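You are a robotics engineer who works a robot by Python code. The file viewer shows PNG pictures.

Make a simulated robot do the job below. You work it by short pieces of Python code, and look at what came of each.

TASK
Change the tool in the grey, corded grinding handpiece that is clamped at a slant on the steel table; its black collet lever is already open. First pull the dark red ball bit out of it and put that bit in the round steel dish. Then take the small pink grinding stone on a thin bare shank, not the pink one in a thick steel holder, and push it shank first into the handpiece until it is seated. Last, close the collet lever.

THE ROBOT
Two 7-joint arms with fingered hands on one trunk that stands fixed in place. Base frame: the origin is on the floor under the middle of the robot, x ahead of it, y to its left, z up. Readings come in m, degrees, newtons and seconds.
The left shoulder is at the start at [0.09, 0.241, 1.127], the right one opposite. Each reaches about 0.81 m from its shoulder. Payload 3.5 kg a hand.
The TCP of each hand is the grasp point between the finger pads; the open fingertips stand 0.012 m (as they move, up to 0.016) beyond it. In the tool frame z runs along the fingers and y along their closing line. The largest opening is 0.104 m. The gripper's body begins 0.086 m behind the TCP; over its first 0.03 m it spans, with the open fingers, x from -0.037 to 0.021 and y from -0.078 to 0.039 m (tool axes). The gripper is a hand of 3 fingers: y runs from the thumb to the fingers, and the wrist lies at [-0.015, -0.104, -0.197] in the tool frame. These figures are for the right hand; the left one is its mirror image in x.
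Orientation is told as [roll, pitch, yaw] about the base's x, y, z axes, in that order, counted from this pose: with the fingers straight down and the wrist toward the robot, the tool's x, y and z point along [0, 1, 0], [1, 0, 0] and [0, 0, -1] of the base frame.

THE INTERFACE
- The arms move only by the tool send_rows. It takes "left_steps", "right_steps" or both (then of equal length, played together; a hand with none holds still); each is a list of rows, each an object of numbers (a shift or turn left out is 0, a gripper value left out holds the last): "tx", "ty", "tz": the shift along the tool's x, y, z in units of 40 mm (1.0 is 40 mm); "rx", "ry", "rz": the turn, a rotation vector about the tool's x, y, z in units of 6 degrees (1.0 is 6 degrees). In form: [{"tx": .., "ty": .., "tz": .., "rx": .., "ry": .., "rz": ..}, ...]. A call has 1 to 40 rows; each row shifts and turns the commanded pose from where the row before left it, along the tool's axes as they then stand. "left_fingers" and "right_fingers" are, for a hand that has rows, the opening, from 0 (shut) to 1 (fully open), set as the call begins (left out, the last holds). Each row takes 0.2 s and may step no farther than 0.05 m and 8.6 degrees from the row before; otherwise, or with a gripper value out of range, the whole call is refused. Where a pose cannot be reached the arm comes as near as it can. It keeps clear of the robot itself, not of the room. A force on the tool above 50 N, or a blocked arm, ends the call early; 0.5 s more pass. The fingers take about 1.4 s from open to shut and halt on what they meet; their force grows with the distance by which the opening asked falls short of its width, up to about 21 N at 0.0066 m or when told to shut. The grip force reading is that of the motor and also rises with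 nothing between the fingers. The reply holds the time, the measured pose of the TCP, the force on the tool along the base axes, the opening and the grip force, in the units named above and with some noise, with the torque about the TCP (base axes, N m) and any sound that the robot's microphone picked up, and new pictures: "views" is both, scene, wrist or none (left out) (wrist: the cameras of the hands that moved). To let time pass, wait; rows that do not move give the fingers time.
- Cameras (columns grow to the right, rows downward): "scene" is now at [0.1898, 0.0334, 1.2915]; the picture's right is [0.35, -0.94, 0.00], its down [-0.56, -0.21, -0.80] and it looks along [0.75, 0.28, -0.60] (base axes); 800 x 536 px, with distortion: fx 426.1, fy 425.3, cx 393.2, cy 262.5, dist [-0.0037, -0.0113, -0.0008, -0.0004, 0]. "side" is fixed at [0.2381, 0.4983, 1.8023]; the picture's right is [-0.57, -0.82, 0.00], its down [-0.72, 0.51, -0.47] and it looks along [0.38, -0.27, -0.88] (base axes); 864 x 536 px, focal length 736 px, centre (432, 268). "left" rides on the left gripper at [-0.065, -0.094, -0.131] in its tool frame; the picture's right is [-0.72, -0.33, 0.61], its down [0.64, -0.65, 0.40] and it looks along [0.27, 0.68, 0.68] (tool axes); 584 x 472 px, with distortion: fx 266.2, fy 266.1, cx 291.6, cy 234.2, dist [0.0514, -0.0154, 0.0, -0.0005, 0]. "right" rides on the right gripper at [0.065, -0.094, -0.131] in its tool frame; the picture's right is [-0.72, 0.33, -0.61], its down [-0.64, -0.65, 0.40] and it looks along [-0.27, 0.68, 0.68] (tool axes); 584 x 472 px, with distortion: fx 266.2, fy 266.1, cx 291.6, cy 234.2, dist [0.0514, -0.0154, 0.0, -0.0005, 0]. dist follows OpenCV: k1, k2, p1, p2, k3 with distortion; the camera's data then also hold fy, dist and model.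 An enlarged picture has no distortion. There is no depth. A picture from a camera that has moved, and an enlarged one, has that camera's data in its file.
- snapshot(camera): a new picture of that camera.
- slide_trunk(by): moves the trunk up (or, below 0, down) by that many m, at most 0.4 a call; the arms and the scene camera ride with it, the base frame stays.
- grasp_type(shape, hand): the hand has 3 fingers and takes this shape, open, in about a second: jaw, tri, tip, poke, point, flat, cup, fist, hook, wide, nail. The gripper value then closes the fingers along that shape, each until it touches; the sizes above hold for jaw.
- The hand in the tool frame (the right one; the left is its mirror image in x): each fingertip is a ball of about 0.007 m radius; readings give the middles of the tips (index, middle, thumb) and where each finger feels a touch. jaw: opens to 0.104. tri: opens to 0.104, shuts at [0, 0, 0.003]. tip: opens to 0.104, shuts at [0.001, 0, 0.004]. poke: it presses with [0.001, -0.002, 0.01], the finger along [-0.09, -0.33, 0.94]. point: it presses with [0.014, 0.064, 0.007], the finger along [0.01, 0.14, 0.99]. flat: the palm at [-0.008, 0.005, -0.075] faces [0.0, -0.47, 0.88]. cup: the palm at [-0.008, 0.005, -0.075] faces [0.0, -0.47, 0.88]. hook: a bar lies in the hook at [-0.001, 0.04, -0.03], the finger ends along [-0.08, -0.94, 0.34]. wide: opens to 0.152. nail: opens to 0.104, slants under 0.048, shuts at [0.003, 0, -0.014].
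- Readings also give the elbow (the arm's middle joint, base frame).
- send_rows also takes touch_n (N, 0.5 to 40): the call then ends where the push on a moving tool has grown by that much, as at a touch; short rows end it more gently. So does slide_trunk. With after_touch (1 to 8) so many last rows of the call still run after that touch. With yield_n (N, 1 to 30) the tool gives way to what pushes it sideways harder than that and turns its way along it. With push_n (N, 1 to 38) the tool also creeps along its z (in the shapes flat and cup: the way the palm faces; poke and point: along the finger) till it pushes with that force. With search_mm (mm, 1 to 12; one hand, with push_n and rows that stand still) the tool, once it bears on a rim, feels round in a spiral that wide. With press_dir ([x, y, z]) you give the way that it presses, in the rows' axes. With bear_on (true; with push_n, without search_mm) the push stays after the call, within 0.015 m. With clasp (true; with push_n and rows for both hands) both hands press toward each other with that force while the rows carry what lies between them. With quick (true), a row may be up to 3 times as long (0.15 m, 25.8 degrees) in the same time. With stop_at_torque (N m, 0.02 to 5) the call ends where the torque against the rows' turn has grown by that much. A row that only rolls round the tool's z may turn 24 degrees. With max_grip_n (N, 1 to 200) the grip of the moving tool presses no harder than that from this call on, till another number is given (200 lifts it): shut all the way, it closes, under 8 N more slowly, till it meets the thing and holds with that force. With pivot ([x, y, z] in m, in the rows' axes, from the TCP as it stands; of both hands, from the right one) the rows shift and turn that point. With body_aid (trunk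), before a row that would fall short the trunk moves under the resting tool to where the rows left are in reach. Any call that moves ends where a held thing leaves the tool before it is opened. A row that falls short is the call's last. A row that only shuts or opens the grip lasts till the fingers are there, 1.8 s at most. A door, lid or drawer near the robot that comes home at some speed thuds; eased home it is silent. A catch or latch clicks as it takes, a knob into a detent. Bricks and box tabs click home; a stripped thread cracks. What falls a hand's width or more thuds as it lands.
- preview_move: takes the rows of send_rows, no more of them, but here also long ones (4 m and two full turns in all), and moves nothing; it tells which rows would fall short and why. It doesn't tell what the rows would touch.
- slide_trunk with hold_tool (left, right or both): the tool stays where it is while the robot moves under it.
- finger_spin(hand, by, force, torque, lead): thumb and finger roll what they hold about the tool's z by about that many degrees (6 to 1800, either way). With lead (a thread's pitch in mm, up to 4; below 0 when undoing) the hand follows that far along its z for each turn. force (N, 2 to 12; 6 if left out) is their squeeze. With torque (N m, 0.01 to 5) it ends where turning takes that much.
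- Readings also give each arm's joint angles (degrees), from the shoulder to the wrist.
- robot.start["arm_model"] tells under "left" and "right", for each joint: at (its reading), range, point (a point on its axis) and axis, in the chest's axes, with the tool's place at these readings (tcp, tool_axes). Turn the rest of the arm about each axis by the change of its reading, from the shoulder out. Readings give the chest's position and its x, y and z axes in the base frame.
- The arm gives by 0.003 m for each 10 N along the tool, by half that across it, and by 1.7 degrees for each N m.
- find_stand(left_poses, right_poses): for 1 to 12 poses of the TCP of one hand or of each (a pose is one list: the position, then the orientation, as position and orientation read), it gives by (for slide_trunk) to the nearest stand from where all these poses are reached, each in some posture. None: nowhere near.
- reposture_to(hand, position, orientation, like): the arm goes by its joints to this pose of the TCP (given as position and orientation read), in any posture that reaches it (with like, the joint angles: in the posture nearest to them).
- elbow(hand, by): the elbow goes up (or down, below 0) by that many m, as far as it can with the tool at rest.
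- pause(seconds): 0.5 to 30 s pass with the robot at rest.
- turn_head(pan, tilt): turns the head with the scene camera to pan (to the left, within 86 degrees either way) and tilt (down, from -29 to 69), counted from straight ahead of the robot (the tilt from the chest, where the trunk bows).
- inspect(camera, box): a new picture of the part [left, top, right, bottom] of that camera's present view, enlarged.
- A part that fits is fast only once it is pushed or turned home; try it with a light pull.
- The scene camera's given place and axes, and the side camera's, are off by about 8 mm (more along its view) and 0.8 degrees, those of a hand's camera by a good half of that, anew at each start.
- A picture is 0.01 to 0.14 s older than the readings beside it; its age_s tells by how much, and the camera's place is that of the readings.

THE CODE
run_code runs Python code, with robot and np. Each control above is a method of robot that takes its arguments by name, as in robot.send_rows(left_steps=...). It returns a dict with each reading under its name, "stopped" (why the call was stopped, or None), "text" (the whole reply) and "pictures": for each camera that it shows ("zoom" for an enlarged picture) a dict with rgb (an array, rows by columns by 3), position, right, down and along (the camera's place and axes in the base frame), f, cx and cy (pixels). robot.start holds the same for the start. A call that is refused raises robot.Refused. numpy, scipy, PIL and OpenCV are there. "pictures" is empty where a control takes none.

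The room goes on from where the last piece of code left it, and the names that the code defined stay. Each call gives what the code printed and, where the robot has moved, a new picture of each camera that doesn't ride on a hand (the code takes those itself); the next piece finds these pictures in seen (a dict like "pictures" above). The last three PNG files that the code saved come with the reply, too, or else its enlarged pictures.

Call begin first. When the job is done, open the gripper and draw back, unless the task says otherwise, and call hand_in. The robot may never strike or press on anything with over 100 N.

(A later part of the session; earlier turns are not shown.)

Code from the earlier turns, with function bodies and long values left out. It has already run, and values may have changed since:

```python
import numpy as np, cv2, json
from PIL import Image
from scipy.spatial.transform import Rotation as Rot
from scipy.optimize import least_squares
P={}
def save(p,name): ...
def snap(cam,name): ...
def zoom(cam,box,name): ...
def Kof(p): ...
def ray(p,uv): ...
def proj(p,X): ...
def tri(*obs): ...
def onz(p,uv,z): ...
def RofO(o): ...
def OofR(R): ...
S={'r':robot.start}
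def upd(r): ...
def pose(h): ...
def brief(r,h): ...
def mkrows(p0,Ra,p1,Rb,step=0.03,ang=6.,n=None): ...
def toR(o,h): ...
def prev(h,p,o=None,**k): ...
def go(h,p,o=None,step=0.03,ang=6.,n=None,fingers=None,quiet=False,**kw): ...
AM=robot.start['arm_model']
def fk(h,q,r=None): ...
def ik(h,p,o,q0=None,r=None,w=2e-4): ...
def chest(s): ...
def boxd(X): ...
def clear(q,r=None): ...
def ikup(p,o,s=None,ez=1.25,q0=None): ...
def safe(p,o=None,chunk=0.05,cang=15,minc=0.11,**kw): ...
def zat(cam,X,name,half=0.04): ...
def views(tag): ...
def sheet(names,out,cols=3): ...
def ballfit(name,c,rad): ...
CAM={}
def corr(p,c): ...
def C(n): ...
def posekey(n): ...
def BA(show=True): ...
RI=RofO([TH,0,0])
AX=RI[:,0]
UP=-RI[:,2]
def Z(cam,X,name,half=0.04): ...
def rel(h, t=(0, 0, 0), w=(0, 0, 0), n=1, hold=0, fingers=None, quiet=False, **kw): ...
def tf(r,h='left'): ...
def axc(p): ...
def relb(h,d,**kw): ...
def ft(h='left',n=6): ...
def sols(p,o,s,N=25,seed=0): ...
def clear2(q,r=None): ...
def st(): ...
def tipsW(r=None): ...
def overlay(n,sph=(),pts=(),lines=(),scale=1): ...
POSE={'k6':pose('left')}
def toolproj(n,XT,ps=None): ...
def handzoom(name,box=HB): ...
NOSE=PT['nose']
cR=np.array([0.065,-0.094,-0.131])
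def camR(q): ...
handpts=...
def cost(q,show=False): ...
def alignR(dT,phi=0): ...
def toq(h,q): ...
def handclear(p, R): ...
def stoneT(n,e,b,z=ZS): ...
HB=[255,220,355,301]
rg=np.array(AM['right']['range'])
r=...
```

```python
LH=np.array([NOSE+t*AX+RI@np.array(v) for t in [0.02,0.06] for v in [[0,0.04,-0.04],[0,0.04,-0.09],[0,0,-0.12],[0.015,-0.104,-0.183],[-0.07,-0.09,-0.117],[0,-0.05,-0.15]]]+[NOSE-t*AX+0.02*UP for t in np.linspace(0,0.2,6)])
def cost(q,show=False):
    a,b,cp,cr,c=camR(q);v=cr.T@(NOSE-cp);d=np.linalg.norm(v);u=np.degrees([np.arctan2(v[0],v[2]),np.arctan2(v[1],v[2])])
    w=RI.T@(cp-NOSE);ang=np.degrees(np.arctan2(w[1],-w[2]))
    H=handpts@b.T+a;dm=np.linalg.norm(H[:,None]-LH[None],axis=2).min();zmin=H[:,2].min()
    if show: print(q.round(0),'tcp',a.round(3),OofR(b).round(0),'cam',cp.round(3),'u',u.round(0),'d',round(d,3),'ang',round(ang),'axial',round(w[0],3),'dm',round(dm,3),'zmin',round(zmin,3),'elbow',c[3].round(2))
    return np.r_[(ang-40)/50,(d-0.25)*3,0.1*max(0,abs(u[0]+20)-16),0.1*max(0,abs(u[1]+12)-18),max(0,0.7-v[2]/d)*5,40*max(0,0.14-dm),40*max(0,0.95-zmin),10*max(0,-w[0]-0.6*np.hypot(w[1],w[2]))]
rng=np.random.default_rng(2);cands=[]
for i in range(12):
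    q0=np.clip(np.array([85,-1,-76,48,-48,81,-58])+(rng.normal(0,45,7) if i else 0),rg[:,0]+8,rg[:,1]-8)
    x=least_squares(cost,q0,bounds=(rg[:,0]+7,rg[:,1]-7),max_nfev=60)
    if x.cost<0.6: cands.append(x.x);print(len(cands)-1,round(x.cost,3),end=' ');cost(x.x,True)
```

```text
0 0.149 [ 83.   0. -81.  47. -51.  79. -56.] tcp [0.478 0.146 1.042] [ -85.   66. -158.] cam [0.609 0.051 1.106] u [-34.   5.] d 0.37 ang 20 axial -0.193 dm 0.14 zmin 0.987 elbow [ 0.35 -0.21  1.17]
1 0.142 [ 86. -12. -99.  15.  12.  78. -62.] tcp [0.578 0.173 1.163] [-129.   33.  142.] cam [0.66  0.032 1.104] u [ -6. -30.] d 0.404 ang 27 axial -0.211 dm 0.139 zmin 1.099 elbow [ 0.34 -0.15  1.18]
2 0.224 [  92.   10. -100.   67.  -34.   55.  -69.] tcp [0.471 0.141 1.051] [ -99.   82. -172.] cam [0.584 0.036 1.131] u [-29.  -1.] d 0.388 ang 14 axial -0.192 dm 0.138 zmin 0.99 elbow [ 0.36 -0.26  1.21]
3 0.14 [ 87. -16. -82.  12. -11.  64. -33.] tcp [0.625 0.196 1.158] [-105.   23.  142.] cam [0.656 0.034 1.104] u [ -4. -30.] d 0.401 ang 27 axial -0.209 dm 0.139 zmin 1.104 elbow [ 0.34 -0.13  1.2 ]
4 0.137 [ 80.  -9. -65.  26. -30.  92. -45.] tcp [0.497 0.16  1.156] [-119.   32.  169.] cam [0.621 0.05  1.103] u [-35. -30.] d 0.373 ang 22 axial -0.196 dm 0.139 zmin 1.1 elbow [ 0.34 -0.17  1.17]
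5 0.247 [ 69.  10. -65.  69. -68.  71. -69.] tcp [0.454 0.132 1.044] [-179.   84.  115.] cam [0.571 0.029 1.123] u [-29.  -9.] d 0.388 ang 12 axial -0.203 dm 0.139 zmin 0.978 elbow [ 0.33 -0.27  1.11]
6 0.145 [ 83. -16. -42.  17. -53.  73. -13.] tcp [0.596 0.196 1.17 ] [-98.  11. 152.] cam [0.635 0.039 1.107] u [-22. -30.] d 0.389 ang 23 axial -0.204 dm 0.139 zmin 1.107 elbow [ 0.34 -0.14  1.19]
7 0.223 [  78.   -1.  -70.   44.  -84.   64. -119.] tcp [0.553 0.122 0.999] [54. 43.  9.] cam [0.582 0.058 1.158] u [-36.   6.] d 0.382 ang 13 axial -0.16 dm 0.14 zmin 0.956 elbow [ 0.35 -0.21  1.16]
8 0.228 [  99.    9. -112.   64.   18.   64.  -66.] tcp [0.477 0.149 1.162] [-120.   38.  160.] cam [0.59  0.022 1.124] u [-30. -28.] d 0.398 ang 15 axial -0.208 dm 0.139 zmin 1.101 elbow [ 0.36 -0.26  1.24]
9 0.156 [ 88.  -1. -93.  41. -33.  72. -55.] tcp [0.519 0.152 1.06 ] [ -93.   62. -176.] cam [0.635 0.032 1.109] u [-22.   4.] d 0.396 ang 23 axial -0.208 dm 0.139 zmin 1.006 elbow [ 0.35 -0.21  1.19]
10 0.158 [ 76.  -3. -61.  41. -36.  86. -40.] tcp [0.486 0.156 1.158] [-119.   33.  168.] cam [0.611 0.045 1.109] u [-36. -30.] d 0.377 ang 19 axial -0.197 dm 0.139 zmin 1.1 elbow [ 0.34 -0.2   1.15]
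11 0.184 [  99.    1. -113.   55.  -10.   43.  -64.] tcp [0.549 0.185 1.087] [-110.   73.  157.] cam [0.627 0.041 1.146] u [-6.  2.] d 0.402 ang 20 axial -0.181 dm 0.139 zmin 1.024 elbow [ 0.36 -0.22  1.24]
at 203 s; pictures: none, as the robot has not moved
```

```python
eT=np.array([-0.037,-0.0075,-0.0135]);bT=np.array([-0.011,-0.0038,-0.0135])
Rin=alignR(bT-eT);pst=NOSE+0.035*AX-Rin@eT;print(OofR(Rin),pst)
WP=[([0.612,0.305,0.875],RofO([0.5,0,54])),([0.615,0.31,0.925],RofO([1,0,52])),([0.60,0.39,0.955],RofO([8,0,35])),([0.55,0.44,0.975],RofO([20,-2,18])),(pst,Rin)]
p,R=pose('left')
for pp,RR in WP:
    rv=Rot.from_matrix(R.T@RR).as_rotvec()
    print([handclear(p+(np.array(pp)-p)*t,R@Rot.from_rotvec(rv*t).as_matrix()) for t in (0.33,0.66,1)]);p,R=np.array(pp),RR
for i,(pp,RR) in enumerate(WP[:3]):
    r=go('left',pp,RR,step=0.007,ang=2,touch_n=6);st();print(r.get('left_touch'));handzoom('u%d'%i,HB)
    if r['stopped']:break
sheet(['u0','u1','u2'],'sh')
```

```text
[32.0411 -4.3175  6.859 ] [0.5056 0.4423 0.9854]
[(0.031, 16), (0.037, 16), (0.046, 16)]
[(0.055, 16), (0.065, 16), (0.07, 16)]
[(0.054, 16), (0.046, 16), (0.041, 16)]
[(0.038, 16), (0.039, 16), (0.048, 16)]
[(0.049, 16), (0.054, 16), (0.063, 16)]
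left t 205.7 stop None p [0.6136, 0.3042, 0.8756] o [0.5, -0.1, 54.0] F [0.5, 0.1, 0.4] T [0.02, 0.03, 0.03] open 0.0062 grip 9.3
  q [92.8, 27.9, -119.7, 68.7, 59.3, -68.6, 110.9] elbow [0.3355, 0.36, 1.2085] clear 0.194 0.095 chest [0.0368, -0.0008, 1.2376]
[[-0.0018, 0.004, -0.0116], None, [-0.003, -0.0076, -0.0138]]
left t 208.1 stop None p [0.6132, 0.3115, 0.9242] o [0.9, -0.2, 52.4] F [-0.2, 1.0, 0.5] T [-0.03, -0.04, 0.0] open 0.0062 grip 9.1
  q [99.3, 31.4, -119.5, 74.9, 61.5, -71.8, 107.6] elbow [0.3265, 0.3744, 1.2361] clear 0.205 0.125 chest [0.0366, -0.0008, 1.2379]
[[-0.0028, 0.0032, -0.0135], None, [-0.0032, -0.008, -0.0124]]
left t 212.0 stop None p [0.6015, 0.3876, 0.9567] o [8.1, 0.0, 34.7] F [0.9, -0.5, -0.2] T [0.01, 0.0, -0.02] open 0.0062 grip 9.0
  q [106.2, 43.8, -123.0, 80.8, 60.7, -63.7, 82.5] elbow [0.2885, 0.4323, 1.2623] clear 0.206 0.137 chest [0.0367, -0.0001, 1.2372]
[[-0.003, 0.0038, -0.0132], None, [-0.0039, -0.0081, -0.0134]]
at 212 s; pictures: scene, side, u1.png, u2.png, sh.png
```

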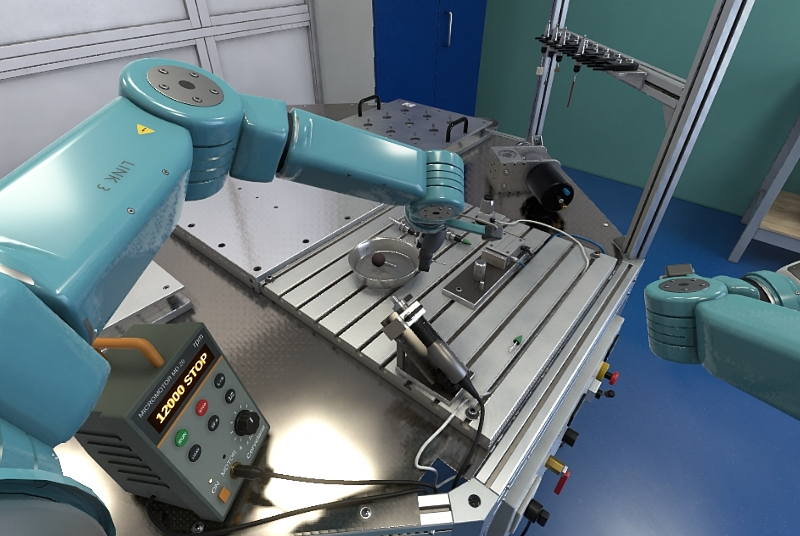

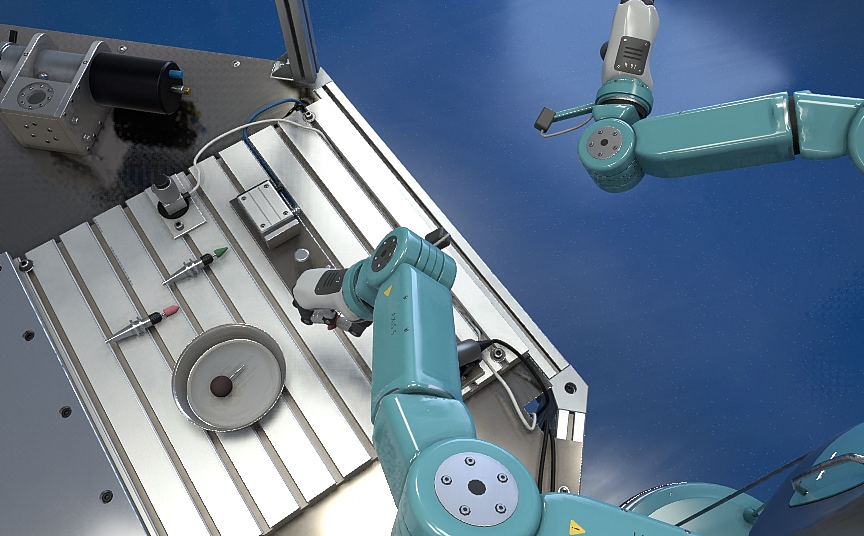

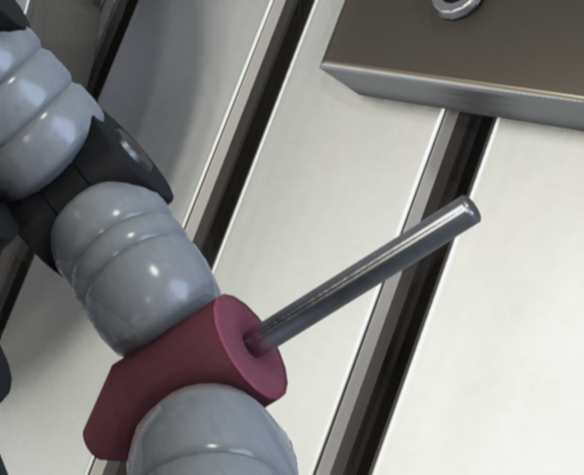

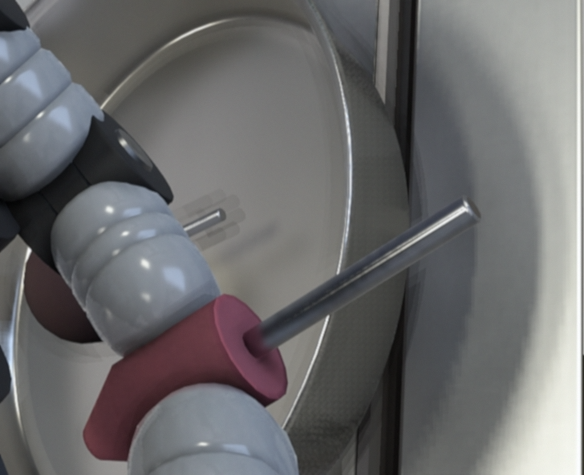

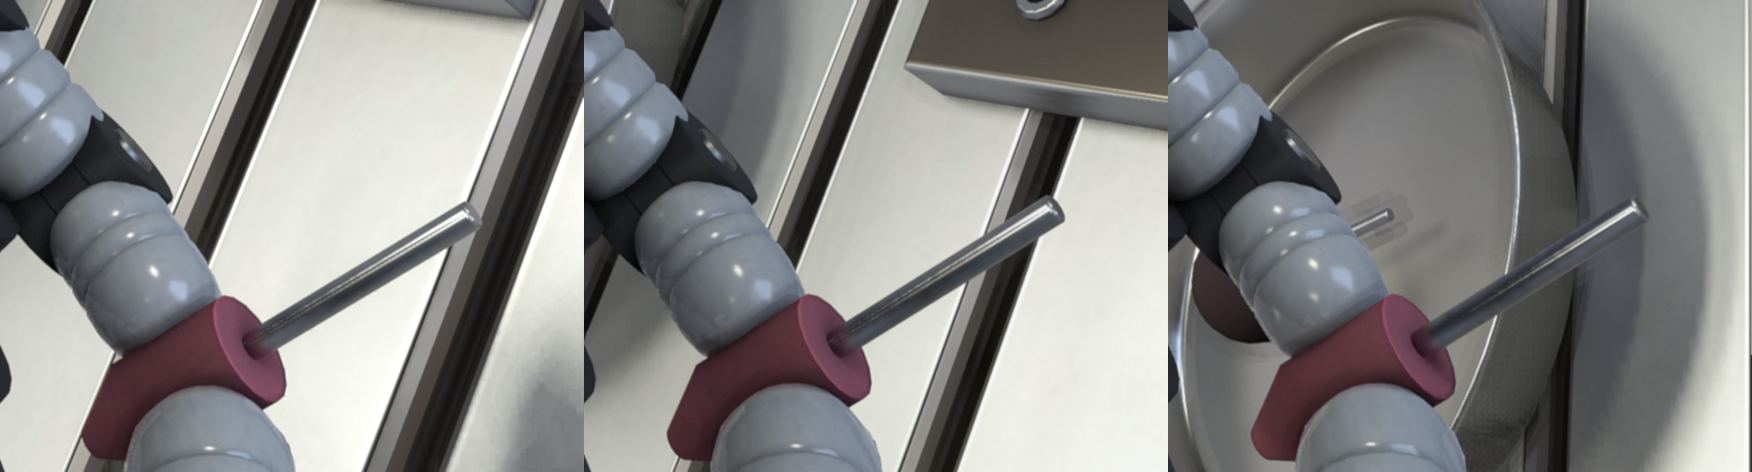

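```python
for i,(pp,RR) in enumerate(WP[3:]):
    r=go('left',pp,RR,step=0.007,ang=2,touch_n=6);st();print(r.get('left_touch'));handzoom('u%d'%(i+3),HB)
    if r['stopped']:break
rr={k:S['r'][k] for k in ['chest position','chest axes']}
q0=np.array(S['r']['right_joint angles']);pl=fk('left',S['r']['left_joint angles'])[2]
for k in [0,1,4,9]:
    qr=cands[k];print(k,qr.round(0))
    for t in np.linspace(0,1,6):
        q=q0+(qr-q0)*t;a,b,c=fk('right',q);H=handpts@b.T+a;print('  ',a.round(3),(a+b@cR).round(3),'zmin',H[:,2].min().round(3),'to left wrist',np.linalg.norm(H-pl[5],axis=1).min().round(3))
```

```text
left t 215.5 stop None p [0.5492, 0.4408, 0.9739] o [19.8, -1.6, 18.1] F [-0.2, 0.1, -0.2] T [0.0, 0.02, 0.03] open 0.0062 grip 8.8
  q [111.2, 58.6, -124.1, 97.9, 48.6, -65.9, 66.8] elbow [0.2345, 0.4817, 1.2623] clear 0.188 0.151 chest [0.0384, -0.0004, 1.2342]
[[-0.0022, 0.0038, -0.0121], None, [-0.0034, -0.007, -0.0125]]
left t 217.8 stop None p [0.5049, 0.4424, 0.9866] o [32.2, -4.5, 6.8] F [-0.1, -0.3, 0.6] T [0.04, -0.03, -0.04] open 0.0062 grip 9.2
  q [111.3, 66.1, -124.6, 114.3, 33.3, -74.4, 62.0] elbow [0.1995, 0.5079, 1.2558] clear 0.161 0.149 chest [0.0379, 0.0014, 1.2347]
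[[-0.0021, 0.0036, -0.0125], None, [-0.0034, -0.0084, -0.0129]]
0 [ 83.   0. -81.  47. -51.  79. -56.]
   [ 0.691 -0.126  1.121] [0.638 0.037 1.093] zmin 1.065 to left wrist 0.339
   [ 0.655 -0.126  1.003] [0.628 0.036 1.061] zmin 0.965 to left wrist 0.339
   [ 0.593 -0.075  0.92 ] [0.613 0.045 1.044] zmin 0.912 to left wrist 0.345
   [0.528 0.007 0.898] [0.603 0.057 1.047] zmin 0.867 to left wrist 0.357
   [0.486 0.091 0.942] [0.601 0.062 1.068] zmin 0.891 to left wrist 0.281
   [0.479 0.146 1.038] [0.61  0.052 1.101] zmin 0.983 to left wrist 0.214
1 [ 86. -12. -99.  15.  12.  78. -62.]
   [ 0.691 -0.126  1.121] [0.638 0.037 1.093] zmin 1.065 to left wrist 0.339
   [ 0.641 -0.131  0.993] [0.638 0.027 1.065] zmin 0.96 to left wrist 0.345
   [ 0.564 -0.052  0.914] [0.628 0.036 1.049] zmin 0.899 to left wrist 0.359
   [0.508 0.07  0.928] [0.625 0.052 1.055] zmin 0.883 to left wrist 0.313
   [0.512 0.165 1.027] [0.637 0.055 1.077] zmin 0.976 to left wrist 0.229
   [0.579 0.174 1.159] [0.661 0.032 1.1  ] zmin 1.095 to left wrist 0.194
4 [ 80.  -9. -65.  26. -30.  92. -45.]
   [ 0.691 -0.126  1.121] [0.638 0.037 1.093] zmin 1.065 to left wrist 0.339
   [ 0.641 -0.119  1.001] [0.632 0.039 1.074] zmin 0.967 to left wrist 0.332
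   [ 0.564 -0.046  0.925] [0.622 0.047 1.06 ] zmin 0.914 to left wrist 0.339
   [0.494 0.059 0.933] [0.613 0.058 1.06 ] zmin 0.894 to left wrist 0.314
   [0.467 0.144 1.022] [0.612 0.063 1.075] zmin 0.975 to left wrist 0.215
   [0.498 0.161 1.152] [0.622 0.051 1.098] zmin 1.096 to left wrist 0.173
9 [ 88.  -1. -93.  41. -33.  72. -55.]
   [ 0.691 -0.126  1.121] [0.638 0.037 1.093] zmin 1.065 to left wrist 0.339
   [ 0.659 -0.132  1.006] [0.634 0.029 1.066] zmin 0.968 to left wrist 0.347
   [ 0.6   -0.082  0.925] [0.626 0.033 1.052] zmin 0.918 to left wrist 0.359
   [0.543 0.005 0.906] [0.621 0.041 1.057] zmin 0.872 to left wrist 0.375
   [0.511 0.095 0.955] [0.624 0.043 1.077] zmin 0.903 to left wrist 0.283
   [0.52  0.153 1.056] [0.636 0.033 1.105] zmin 1.001 to left wrist 0.237
at 218 s; pictures: scene, side, u3.png, u4.png
```

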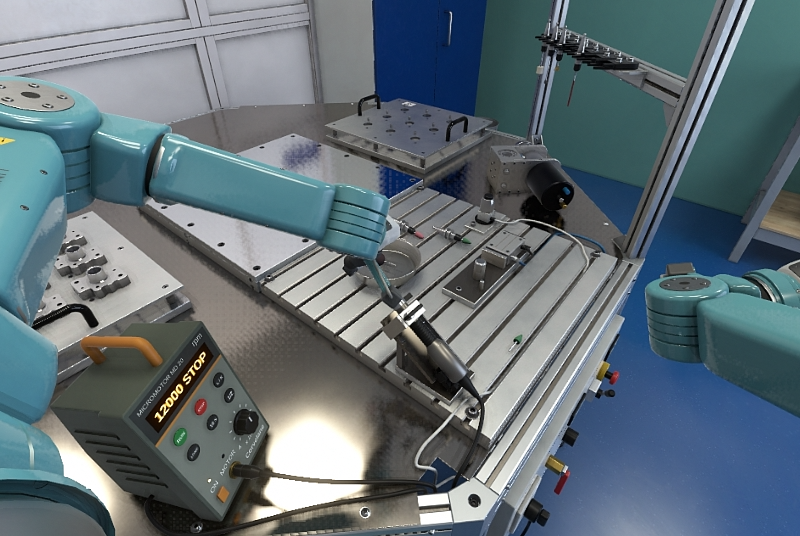

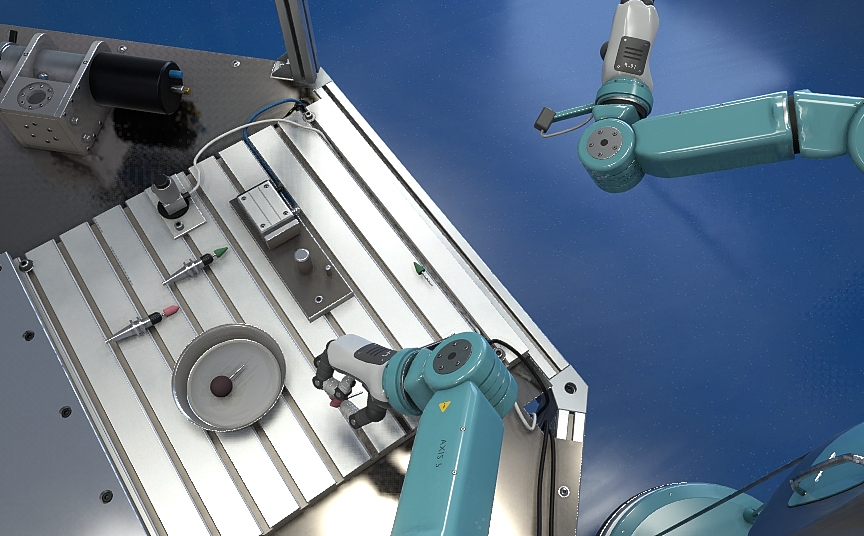

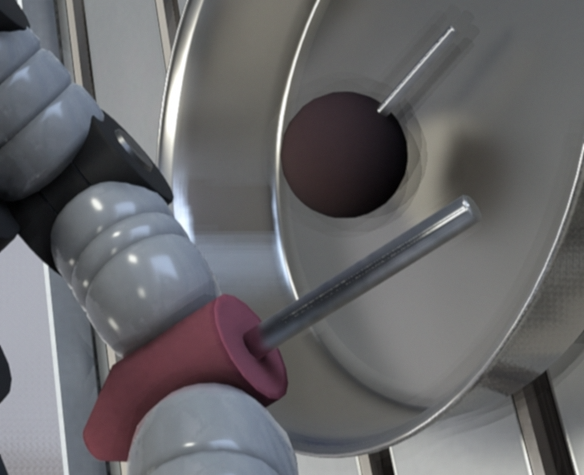

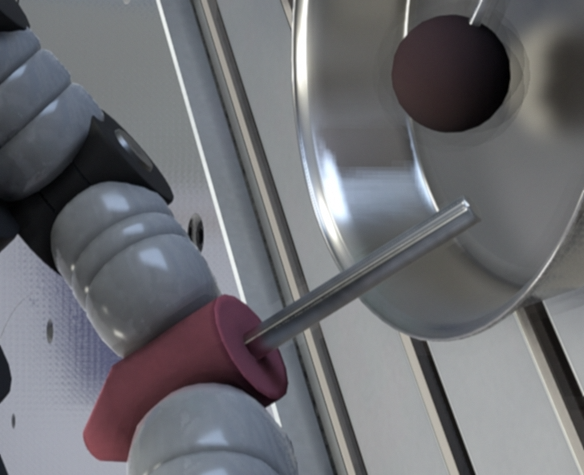

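```python
seq=[[115,-8,-115,45,-140,100,-62],[112,-2,-100,45,-95,85,-62],[102,2,-95,42,-55,75,-58],[88,-1,-93,41,-33,72,-55]]
q0=np.array(S['r']['right_joint angles']);ok=True
for qq in seq:
    for t in [0.33,0.66,1]:
        q=q0+(np.array(qq)-q0)*t;a,b,c=fk('right',q);H=handpts@b.T+a;dl=np.linalg.norm(H-pl[5],axis=1).min()
        print('  ',a.round(3),'zmin',H[:,2].min().round(3),'to left wrist',dl.round(3));ok&=H[:,2].min()>0.97 and dl>0.18
    q0=np.array(qq)
if ok:
    for qq in seq:
        try: r=toq('right',qq);print(r['right_joint angles'])
        except robot.Refused as ex: print('refused',ex);break
    brief(r,'left');handzoom('u5',HB)
    snap('right','rn1_f');print(proj(P['rn1_f'],NOSE))
```

```text
[ 0.698 -0.136  1.163] zmin 1.109 to left wrist 0.345
   [ 0.701 -0.141  1.208] zmin 1.158 to left wrist 0.361
   [ 0.698 -0.14   1.258] zmin 1.215 to left wrist 0.388
   [ 0.693 -0.115  1.196] zmin 1.169 to left wrist 0.402
   [ 0.676 -0.073  1.153] zmin 1.145 to left wrist 0.417
   [ 0.65  -0.018  1.134] zmin 1.111 to left wrist 0.379
   [0.625 0.017 1.107] zmin 1.068 to left wrist 0.344
   [0.603 0.051 1.097] zmin 1.046 to left wrist 0.315
   [0.588 0.081 1.102] zmin 1.044 to left wrist 0.298
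   [0.563 0.108 1.081] zmin 1.023 to left wrist 0.273
   [0.54  0.132 1.066] zmin 1.009 to left wrist 0.253
   [0.519 0.153 1.054] zmin 1.0 to left wrist 0.236
right t 219.1 stop None p [0.6987, -0.1397, 1.2588] o [30.1, -41.8, -77.0] F [-0.3, -0.1, 0.0] T [0.02, -0.01, -0.01] open 0.1036 grip 0.1
[114.7, -7.8, -113.0, 45.0, -141.7, 100.6, -62.7]
right t 220.7 stop None p [0.6501, -0.02, 1.1306] o [19.6, 18.7, -62.3] F [-0.9, 0.1, 0.4] T [-0.01, -0.07, 0.01] open 0.1036 grip 0.1
[110.1, -2.0, -98.2, 44.5, -97.4, 85.2, -62.1]
right t 222.2 stop None p [0.5872, 0.0798, 1.1079] o [-4.1, 68.5, -89.1] F [-1.2, 0.2, -1.8] T [0.0, 0.01, 0.01] open 0.1036 grip 0.0
[101.1, 2.5, -92.3, 43.2, -58.0, 75.3, -56.6]
right t 223.5 stop None p [0.5185, 0.1522, 1.0602] o [-92.5, 61.5, -175.4] F [0.7, -0.1, -0.1] T [-0.01, 0.02, 0.04] open 0.1036 grip 0.1
[87.2, -0.6, -90.0, 41.9, -36.3, 72.5, -53.3]
left t 223.5 stop None p [0.5059, 0.4435, 0.986] o [32.1, -4.5, 6.8] F [-0.2, 1.1, -0.4] T [-0.01, -0.01, -0.02] open 0.0062 grip 9.5
[179.354  253.8754]
at 224 s; pictures: scene, side, u5.png, rn1_f.png
```

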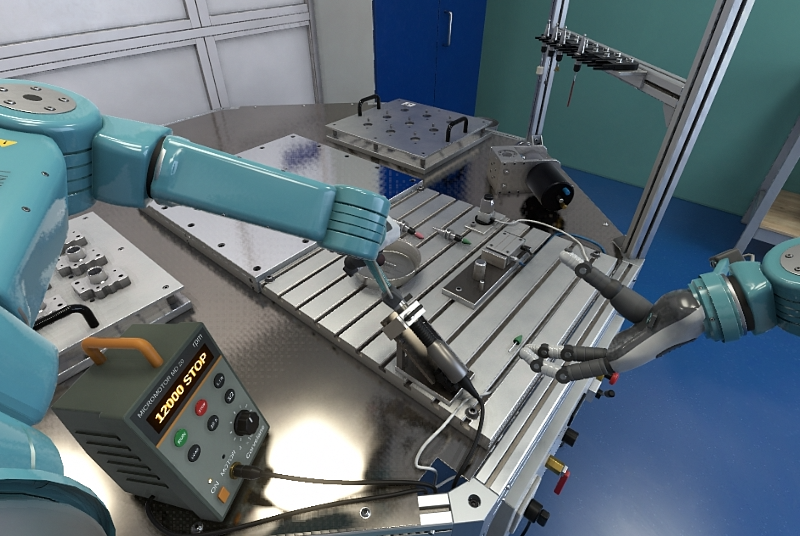

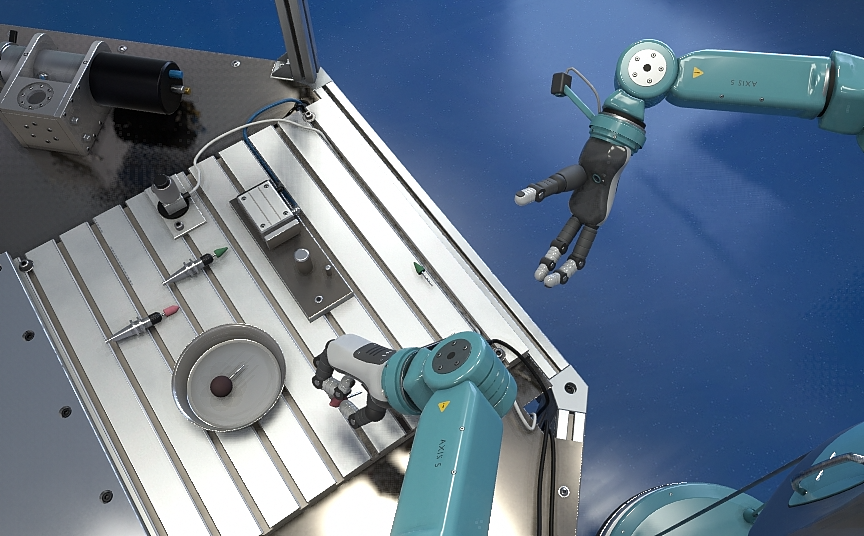

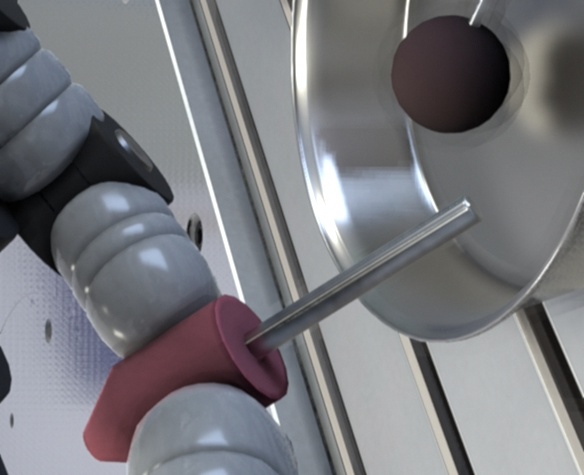

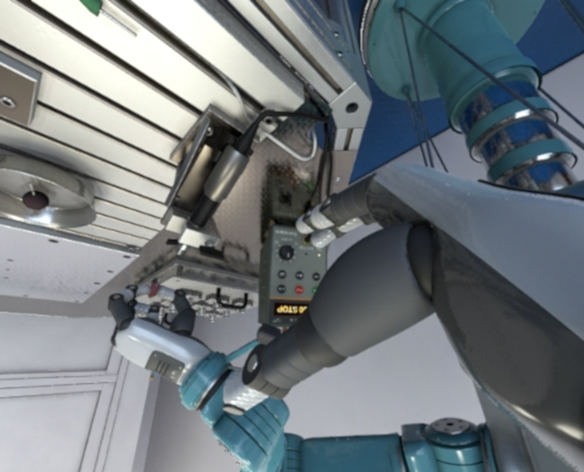

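```python
def look(tag,ax=0.012,hl=0.03,side=True):
    X=NOSE+ax*AX
    Z('left',X,tag+'L',hl);POSE[tag]=pose('left')
    Z('right',X,tag+'R',0.05)
    if side: Z('side',X+0.015*AX,tag+'D',0.04)
look('a1',0.028,0.036)
for k in 'LRD':save(P['a1'+k],'a1'+k)
```

```text
at 224 s; pictures: a1L.png, a1R.png, a1D.png
```

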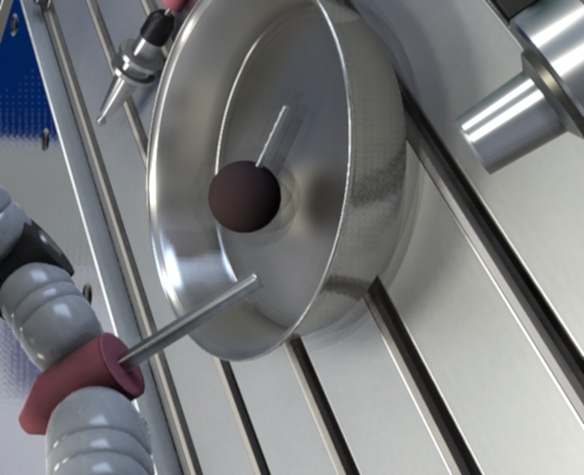

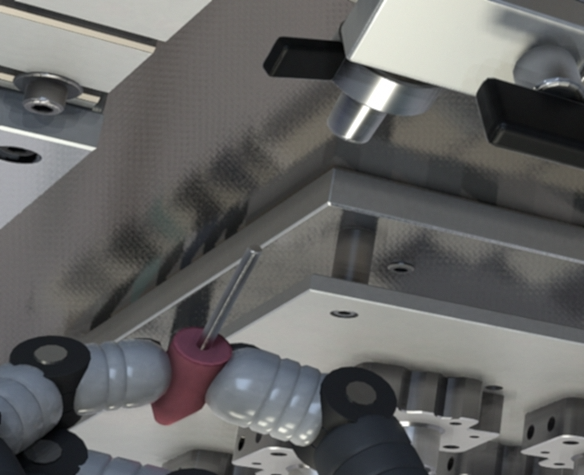

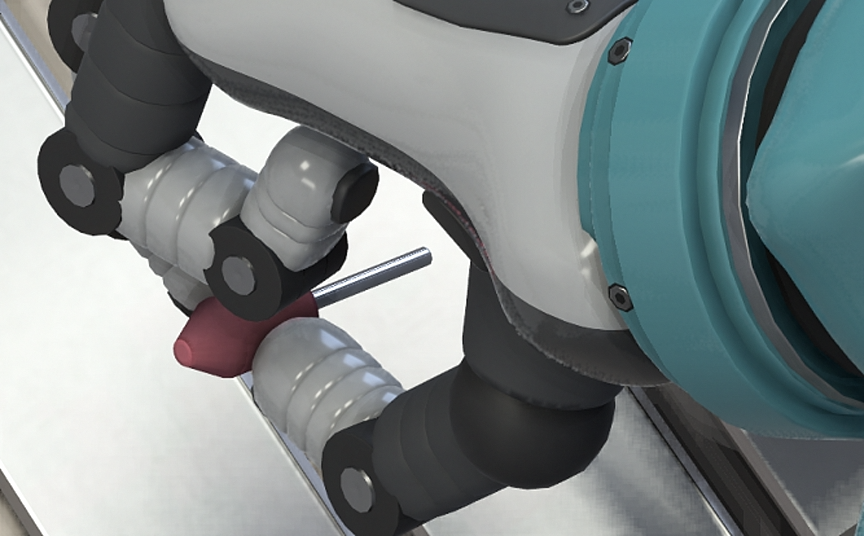

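```python
def anchored(n,uv,X=None):
    X=NOSE if X is None else X
    q=C(n);o,d=ray(q,uv);t=X-o;t/=np.linalg.norm(t);v=np.cross(d,t)
    Rr=Rot.from_rotvec(v/np.linalg.norm(v)*np.arcsin(np.linalg.norm(v))).as_matrix()
    q=dict(q)
    for k in ['right','down','along']:q[k]=Rr@q[k]
    return q
def measure(tag,nL,eL,bL,nR,eR,bR):
    qL=anchored(tag+'L',nL);qR=anchored(tag+'R',nR)
    e=tri((qL,eL),(qR,eR));b=tri((qL,bL),(qR,bR))
    E=RI.T@(e[0]-NOSE)*1000;B=RI.T@(b[0]-NOSE)*1000;d=B-E
    print('end',E.round(2),e[1],'base',B.round(2),b[1],'len',np.linalg.norm(d).round(1),'tilt y,z',np.degrees(np.arctan2(d[1:],d[0])).round(1))
    p,R=POSE[tag];print('tool',R.T@(e[0]-p),R.T@(b[0]-p))
    return e[0],b[0]
def crops(items,out='cr',s=5,h=45):
    ims=[]
    for n,uv in items:
        im=cv2.copyMakeBorder(P[n]['rgb'],h,h,h,h,0);u,v=int(uv[0]),int(uv[1])
        c=cv2.resize(im[v:v+2*h,u:u+2*h],None,fx=s,fy=s,interpolation=cv2.INTER_CUBIC)
        x=int(round((uv[0]-u+h+0.5)*s-0.5));y=int(round((uv[1]-v+h+0.5)*s-0.5))
        cv2.drawMarker(c,(x,y),(0,255,0),cv2.MARKER_CROSS,14,1);ims.append(c)
    while len(ims)%3:ims.append(np.zeros_like(ims[0]))
    Image.fromarray(np.vstack([np.hstack(ims[i:i+3]) for i in range(0,len(ims),3)])).save(out+'.png')
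pk=dict(nL=(474,146.5),eL=(256,280),bL=(126,362),nR=(348,133),eR=(255,251),bR=(204,346))
E1,B1=measure('a1',**pk)
crops([('a1'+k[1],v) for k,v in pk.items()])
print(proj(C('a1L'),NOSE),proj(C('a1R'),NOSE),proj(C('a1D'),[E1,B1]))
```

```text
end [37.76  2.56  3.57] [0.0008, 0.0008] base [64.18  1.83  2.27] [0.0007, 0.0007] len 26.5 tilt y,z [-1.6 -2.8]
tool [-0.0359 -0.005  -0.0101] [-0.0097 -0.002  -0.0114]
[464.3426 149.1352] [352.2121 137.5163] [[418.0443 259.2911]
 [287.1253 311.7456]]
at 224 s; pictures: cr.png
```

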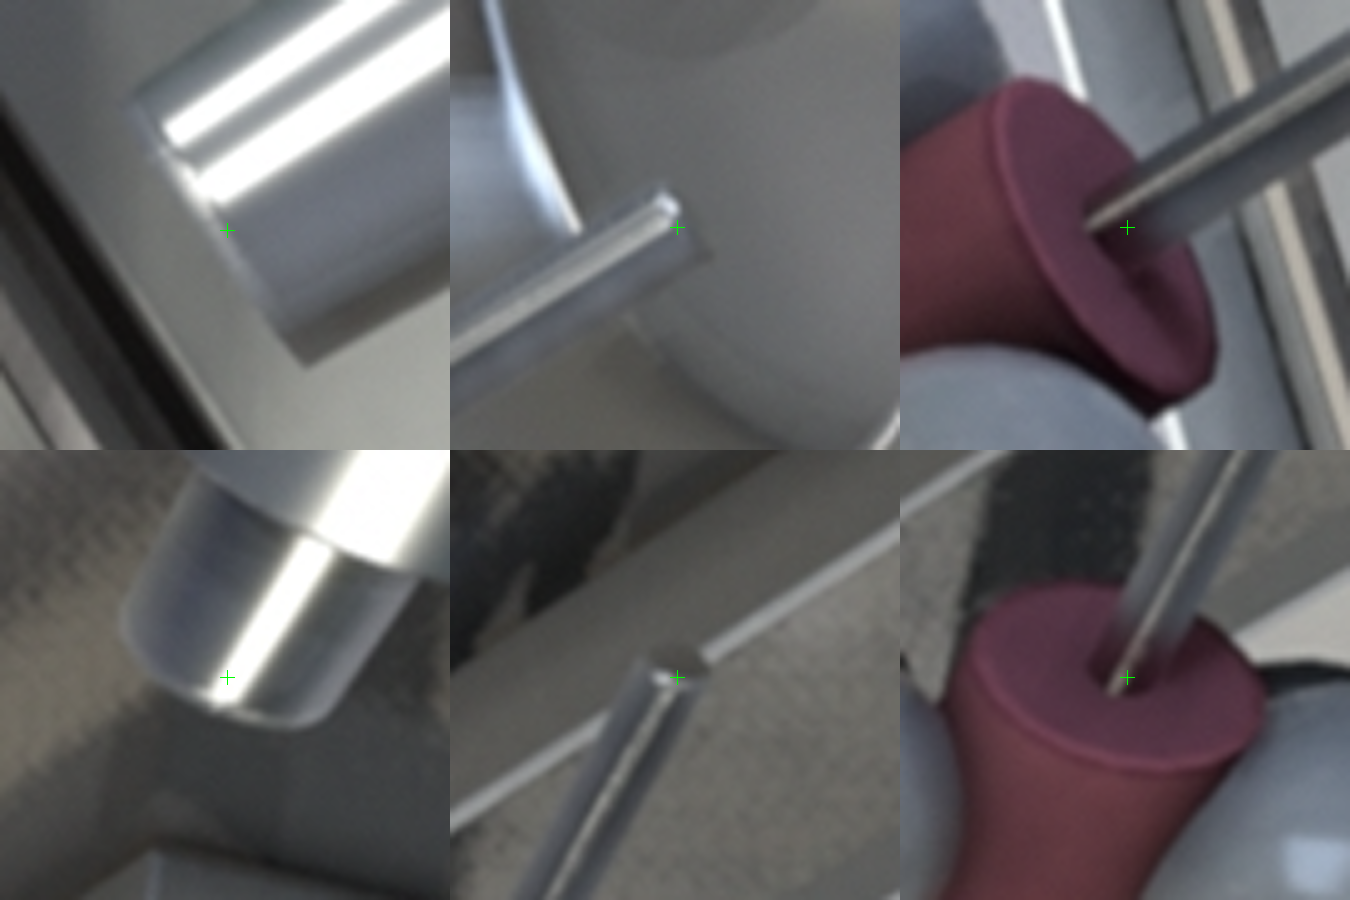

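```python
pk=dict(nL=(471.9,147.1),eL=(257,279.4),bL=(122.3,364),nR=(347.3,130.6),eR=(255,249.2),bR=(202.5,346))
E1,B1=measure('a1',**pk)
def correct(E,B,axial,rot=1.0,step=0.003,**kw):
    p,R=pose('left');d=(B-E)/np.linalg.norm(B-E);v=np.cross(d,AX)*rot
    dR=Rot.from_rotvec(v).as_matrix();Rn=dR@R;pn=NOSE+axial*AX-dR@(E-p)
    r=go('left',pn,Rn,step=step,ang=1,**kw);print('target',pn,OofR(Rn).round(1),'miss',(RI.T@(pose('left')[0]-pn)*1000).round(1));return r
r=correct(E1,B1,0.010,touch_n=3);r=upd(robot.pause(seconds=0.5));st();print(handclear(*pose('left')))
look('a2',0.016,0.027)
for k in 'LRD':save(P['a2'+k],'a2'+k)
```

```text
end [37.4   2.44  3.32] [0.0005, 0.0005] base [64.64  1.75  2.13] [0.0006, 0.0006] len 27.3 tilt y,z [-1.4 -2.5]
tool [-0.0363 -0.0052 -0.0104] [-0.0092 -0.002  -0.0115]
left t 225.8 stop None p [0.5062, 0.4192, 0.972] o [29.7, -3.5, 5.7] F [0.2, 0.6, 0.2] T [0.02, 0.02, 0.0] open 0.0062 grip 9.1
target [0.5044 0.419  0.9726] [29.7 -3.5  5.7] miss [-0.1  1.8  0.6]
  q [107.8, 64.1, -122.5, 114.4, 33.7, -73.7, 64.2] elbow [0.2134, 0.4986, 1.2486] clear 0.159 0.136 chest [0.0367, -0.0007, 1.2365]
(0.044, 16)
at 226 s; pictures: scene, side, a2L.png, a2R.png, a2D.png
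```

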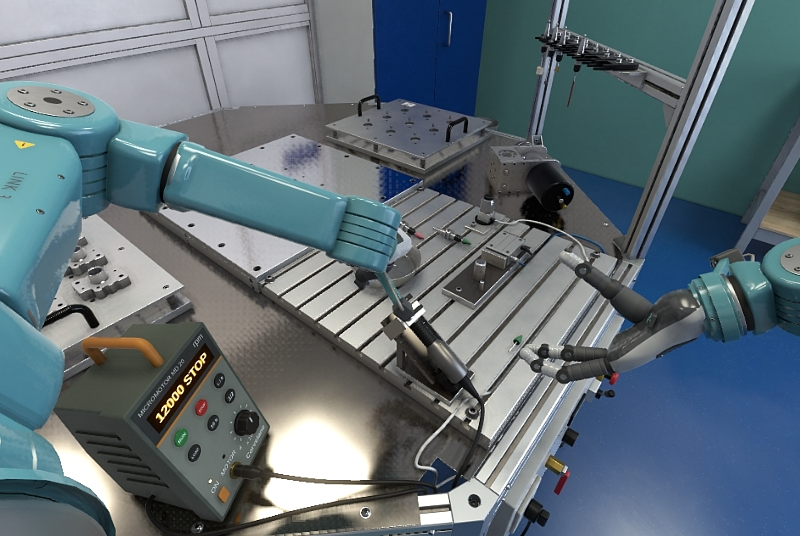

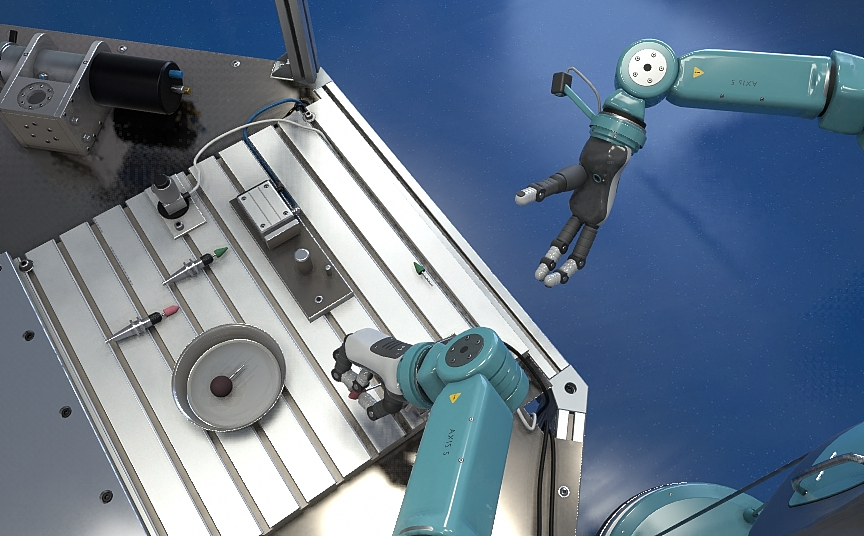

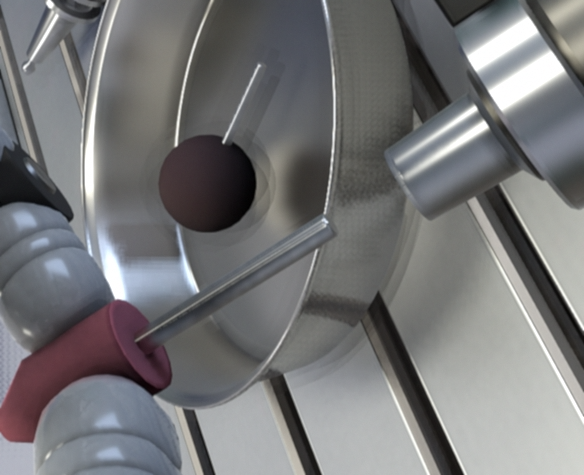

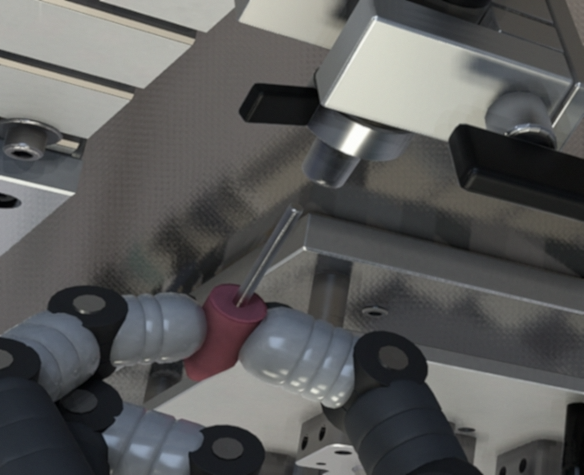

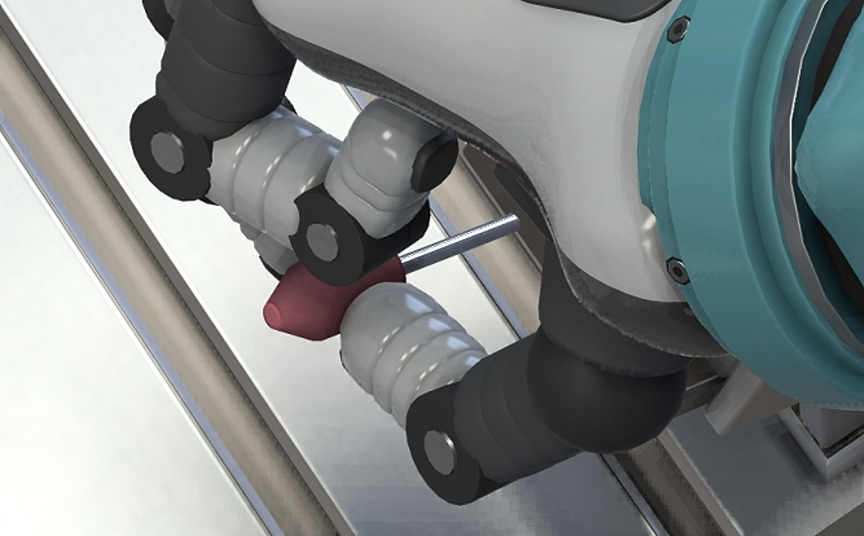

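```python
pk=dict(nL=(406,186),eL=(331,227),bL=(142,346),nR=(323,176),eR=(296,211),bR=(237,305))
E2,B2=measure('a2',**pk)
crops([('a2'+k[1],v) for k,v in pk.items()])
for n in ['a2L','a2R']: print({k:P[n][k] for k in ['f','cx','cy']},P[n]['rgb'].shape)
```

```text
end [9.92 0.96 0.16] [0.0002, 0.0002] base [37.23  1.22  0.52] [0.0002, 0.0002] len 27.3 tilt y,z [0.5 0.8]
tool [-0.036  -0.0062 -0.0108] [-0.0089 -0.0027 -0.0116]
{'f': 1335.7, 'cx': 108.2, 'cy': 118.4} (475, 584, 3)
{'f': 1743.0, 'cx': 1057.4, 'cy': 53.5} (475, 584, 3)
at 226 s; pictures: cr.png
```

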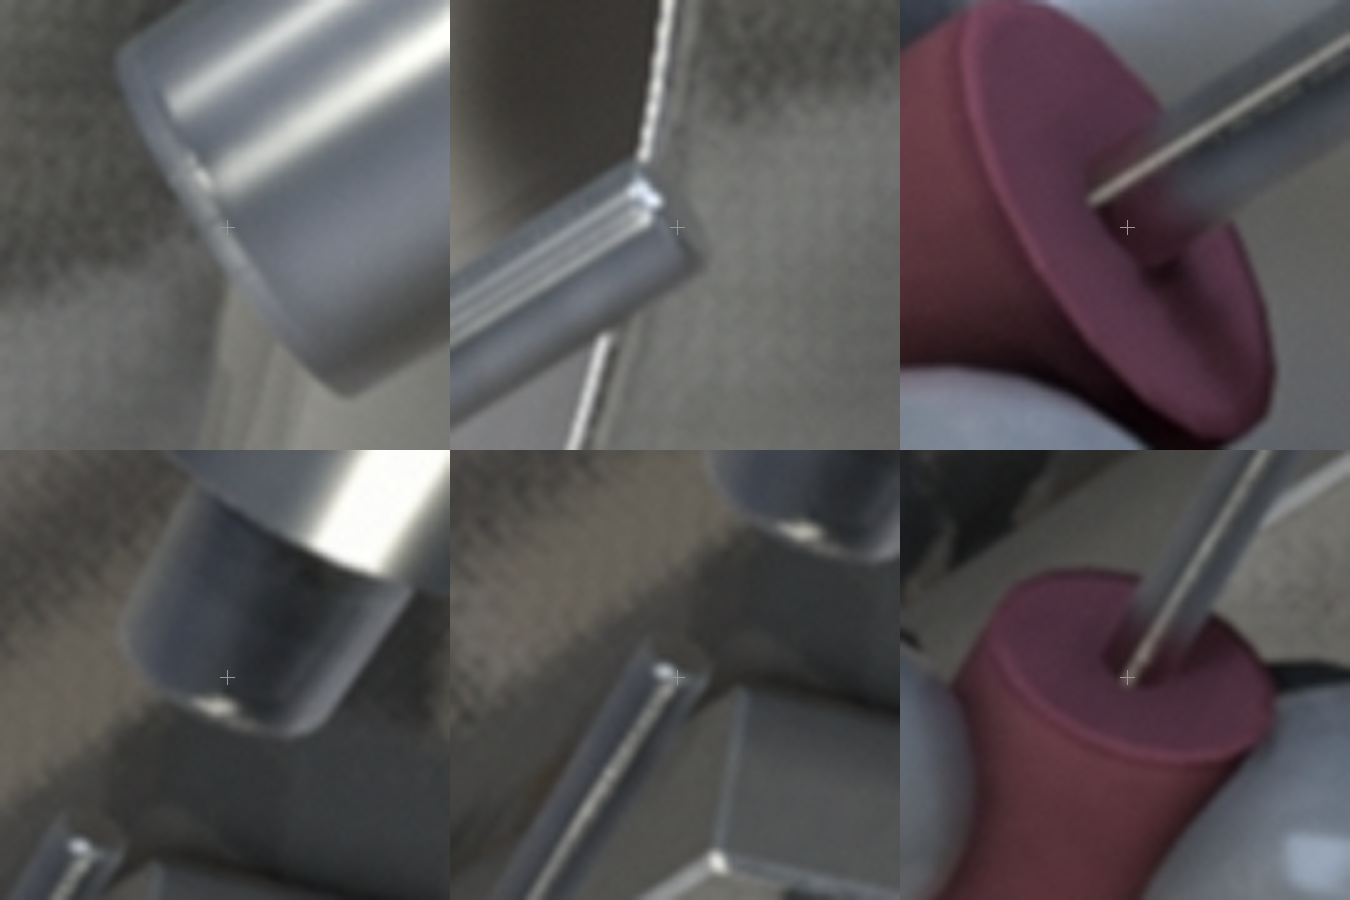

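```python
pk2=dict(nL=(407.6,185.3),eL=(330.2,224),bL=(140.2,344.6),nR=(322,175.2),eR=(296.2,207.6),bR=(238,302.8))
E2,B2=measure('a2',**pk2)
def rewarp(n,ref):
    # resample picture n into the pixel grid of picture ref (same camera)
    a,b=P[n],P[ref];s=a['f']/b['f']
    M=np.array([[s,0,a['cx']-s*b['cx']],[0,s,a['cy']-s*b['cy']]])
    im=cv2.warpAffine(a['rgb'],M,(b['rgb'].shape[1],b['rgb'].shape[0]),flags=cv2.INTER_CUBIC|cv2.WARP_INVERSE_MAP)
    q=dict(a);q.update(rgb=im,f=b['f'],cx=b['cx'],cy=b['cy']);P[n]=q
def boxof(ref,cam):
    b=P[ref];f0=P[ref+'_f'];H,W=b['rgb'].shape[:2]
    pts=np.array([[(u-b['cx'])/b['f'],(v-b['cy'])/b['f'],1] for u,v in [(0,0),(W,H)]])
    uv,_=cv2.projectPoints(pts,np.zeros(3),np.zeros(3),Kof(f0),np.array(f0['dist'],float));return np.round(uv.ravel())
BOX={'L':boxof('a2L','left'),'R':boxof('a2R','right')};print(BOX)
def mkmask(c,k):
    m=np.zeros((475,584),np.uint8);n,e,b=[np.array(pk2[x+c]) for x in 'neb'];u=(e-b)/np.linalg.norm(e-b);w=np.array([-u[1],u[0]])
    sc=1 if c=='L' else 0.53
    if k=='e': poly=[e+2*u*sc+10*sc*w,e+2*u*sc-10*sc*w,e-30*sc*u-10*sc*w,e-30*sc*u+10*sc*w]
    if k=='b': poly=[b+25*sc*u+38*sc*w,b+25*sc*u-38*sc*w,b-30*sc*u-38*sc*w,b-30*sc*u+38*sc*w]
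    if k=='n': poly=[n+6*u*sc+42*sc*w,n+6*u*sc-42*sc*w,n+130*sc*u-60*sc*w,n+130*sc*u+60*sc*w]
    cv2.fillPoly(m,[np.round(poly).astype(np.int32)],1);return m
def track(n,c,k,guess,rad=25):
    m=mkmask(c,k);ys,xs=np.nonzero(m);x0,x1,y0,y1=xs.min(),xs.max()+1,ys.min(),ys.max()+1
    T=P['a2'+c]['rgb'][y0:y1,x0:x1].astype(np.float32);M=np.repeat(m[y0:y1,x0:x1,None],3,2).astype(np.float32)
    ref=np.array(pk2[k+c]);d=np.round(np.array(guess)-ref).astype(int);pad=200
    I=cv2.copyMakeBorder(P[n]['rgb'],pad,pad,pad,pad,cv2.BORDER_REPLICATE).astype(np.float32)
    W=I[pad+y0+d[1]-rad:pad+y1+d[1]+rad,pad+x0+d[0]-rad:pad+x1+d[0]+rad]
    s=np.nan_to_num(cv2.matchTemplate(W,T,cv2.TM_CCOEFF_NORMED,mask=M),posinf=0,neginf=0);j,i=np.unravel_index(s[1:-1,1:-1].argmax(),(s.shape[0]-2,s.shape[1]-2));i+=1;j+=1
    sub=lambda a,b,c_:0.5*(a-c_)/(a-2*b+c_) if a-2*b+c_<0 else 0
    return tuple(ref+d+[i-rad+sub(*s[j,i-1:i+2]),j-rad+sub(*s[j-1:j+2,i])]),round(float(s[j,i]),2)
offL=np.array(pk2['nL'])-proj(C('a2L'),NOSE);offR=np.array(pk2['nR'])-proj(C('a2R'),NOSE)
p,R=POSE['a2'];eT=R.T@(E2-p);bT=R.T@(B2-p)
def see(tag,show=False):
    POSE[tag]=p,R=pose('left');pk={};sc=[]
    for c,cam,off in [('L','left',offL),('R','right',offR)]:
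        n=tag+c;zoom(cam,BOX[c],n);CAM[n]=cam;rewarp(n,'a2'+c)
        pk['n'+c],s=track(n,c,'n',proj(C(n),NOSE)+off);sc.append(s)
        q=anchored(n,pk['n'+c])
        for k,XT in [('b',bT),('e',eT)]:
            g=pk2[k+c] if c=='L' else proj(q,p+R@XT)
            pk[k+c],s=track(n,c,k,g,rad=14);sc.append(s)
    print(tag,sc,end=' ');E,B=measure(tag,**pk)
    if show: crops([(tag+k[1],pk[k]) for k in ['nL','eL','bL','nR','eR','bR']],s=4,h=50)
    return E,B
def nudge(dax,**kw):
    # shift given in the handpiece's axes (mm)
    return relb('left',RI@np.array(dax,float),**kw)
Ea=RI.T@(E2-NOSE)*1000
r=nudge((3.5-Ea[0],-Ea[1],-Ea[2]),n=4,hold=3);E,B=see('a3',True)
```

```text
end [9.65 1.1  0.11] [0.0002, 0.0002] base [37.03  1.11  0.22] [0.0002, 0.0002] len 27.4 tilt y,z [0.  0.2]
tool [-0.0363 -0.0061 -0.0109] [-0.0091 -0.0028 -0.0119]
{'L': array([270., 211., 387., 306.]), 'R': array([127., 226., 219., 299.])}
left t 227.8 stop None p [0.5029, 0.4128, 0.9706] o [29.8, -3.5, 5.8] F [0.1, -1.0, -0.1] T [-0.04, 0.0, -0.01] open 0.0062 grip 8.7
a3 [0.83, 0.97, 0.98, 0.99, 0.97, 0.93] end [ 2.19 -1.26 -1.69] [0.0003, 0.0003] base [29.43 -1.21 -1.54] [0.0004, 0.0004] len 27.2 tilt y,z [0.1 0.3]
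tool [-0.0378 -0.0052 -0.0104] [-0.0108 -0.0019 -0.0114]
at 228 s; pictures: scene, side, a3L.png, a3R.png, cr.png
```

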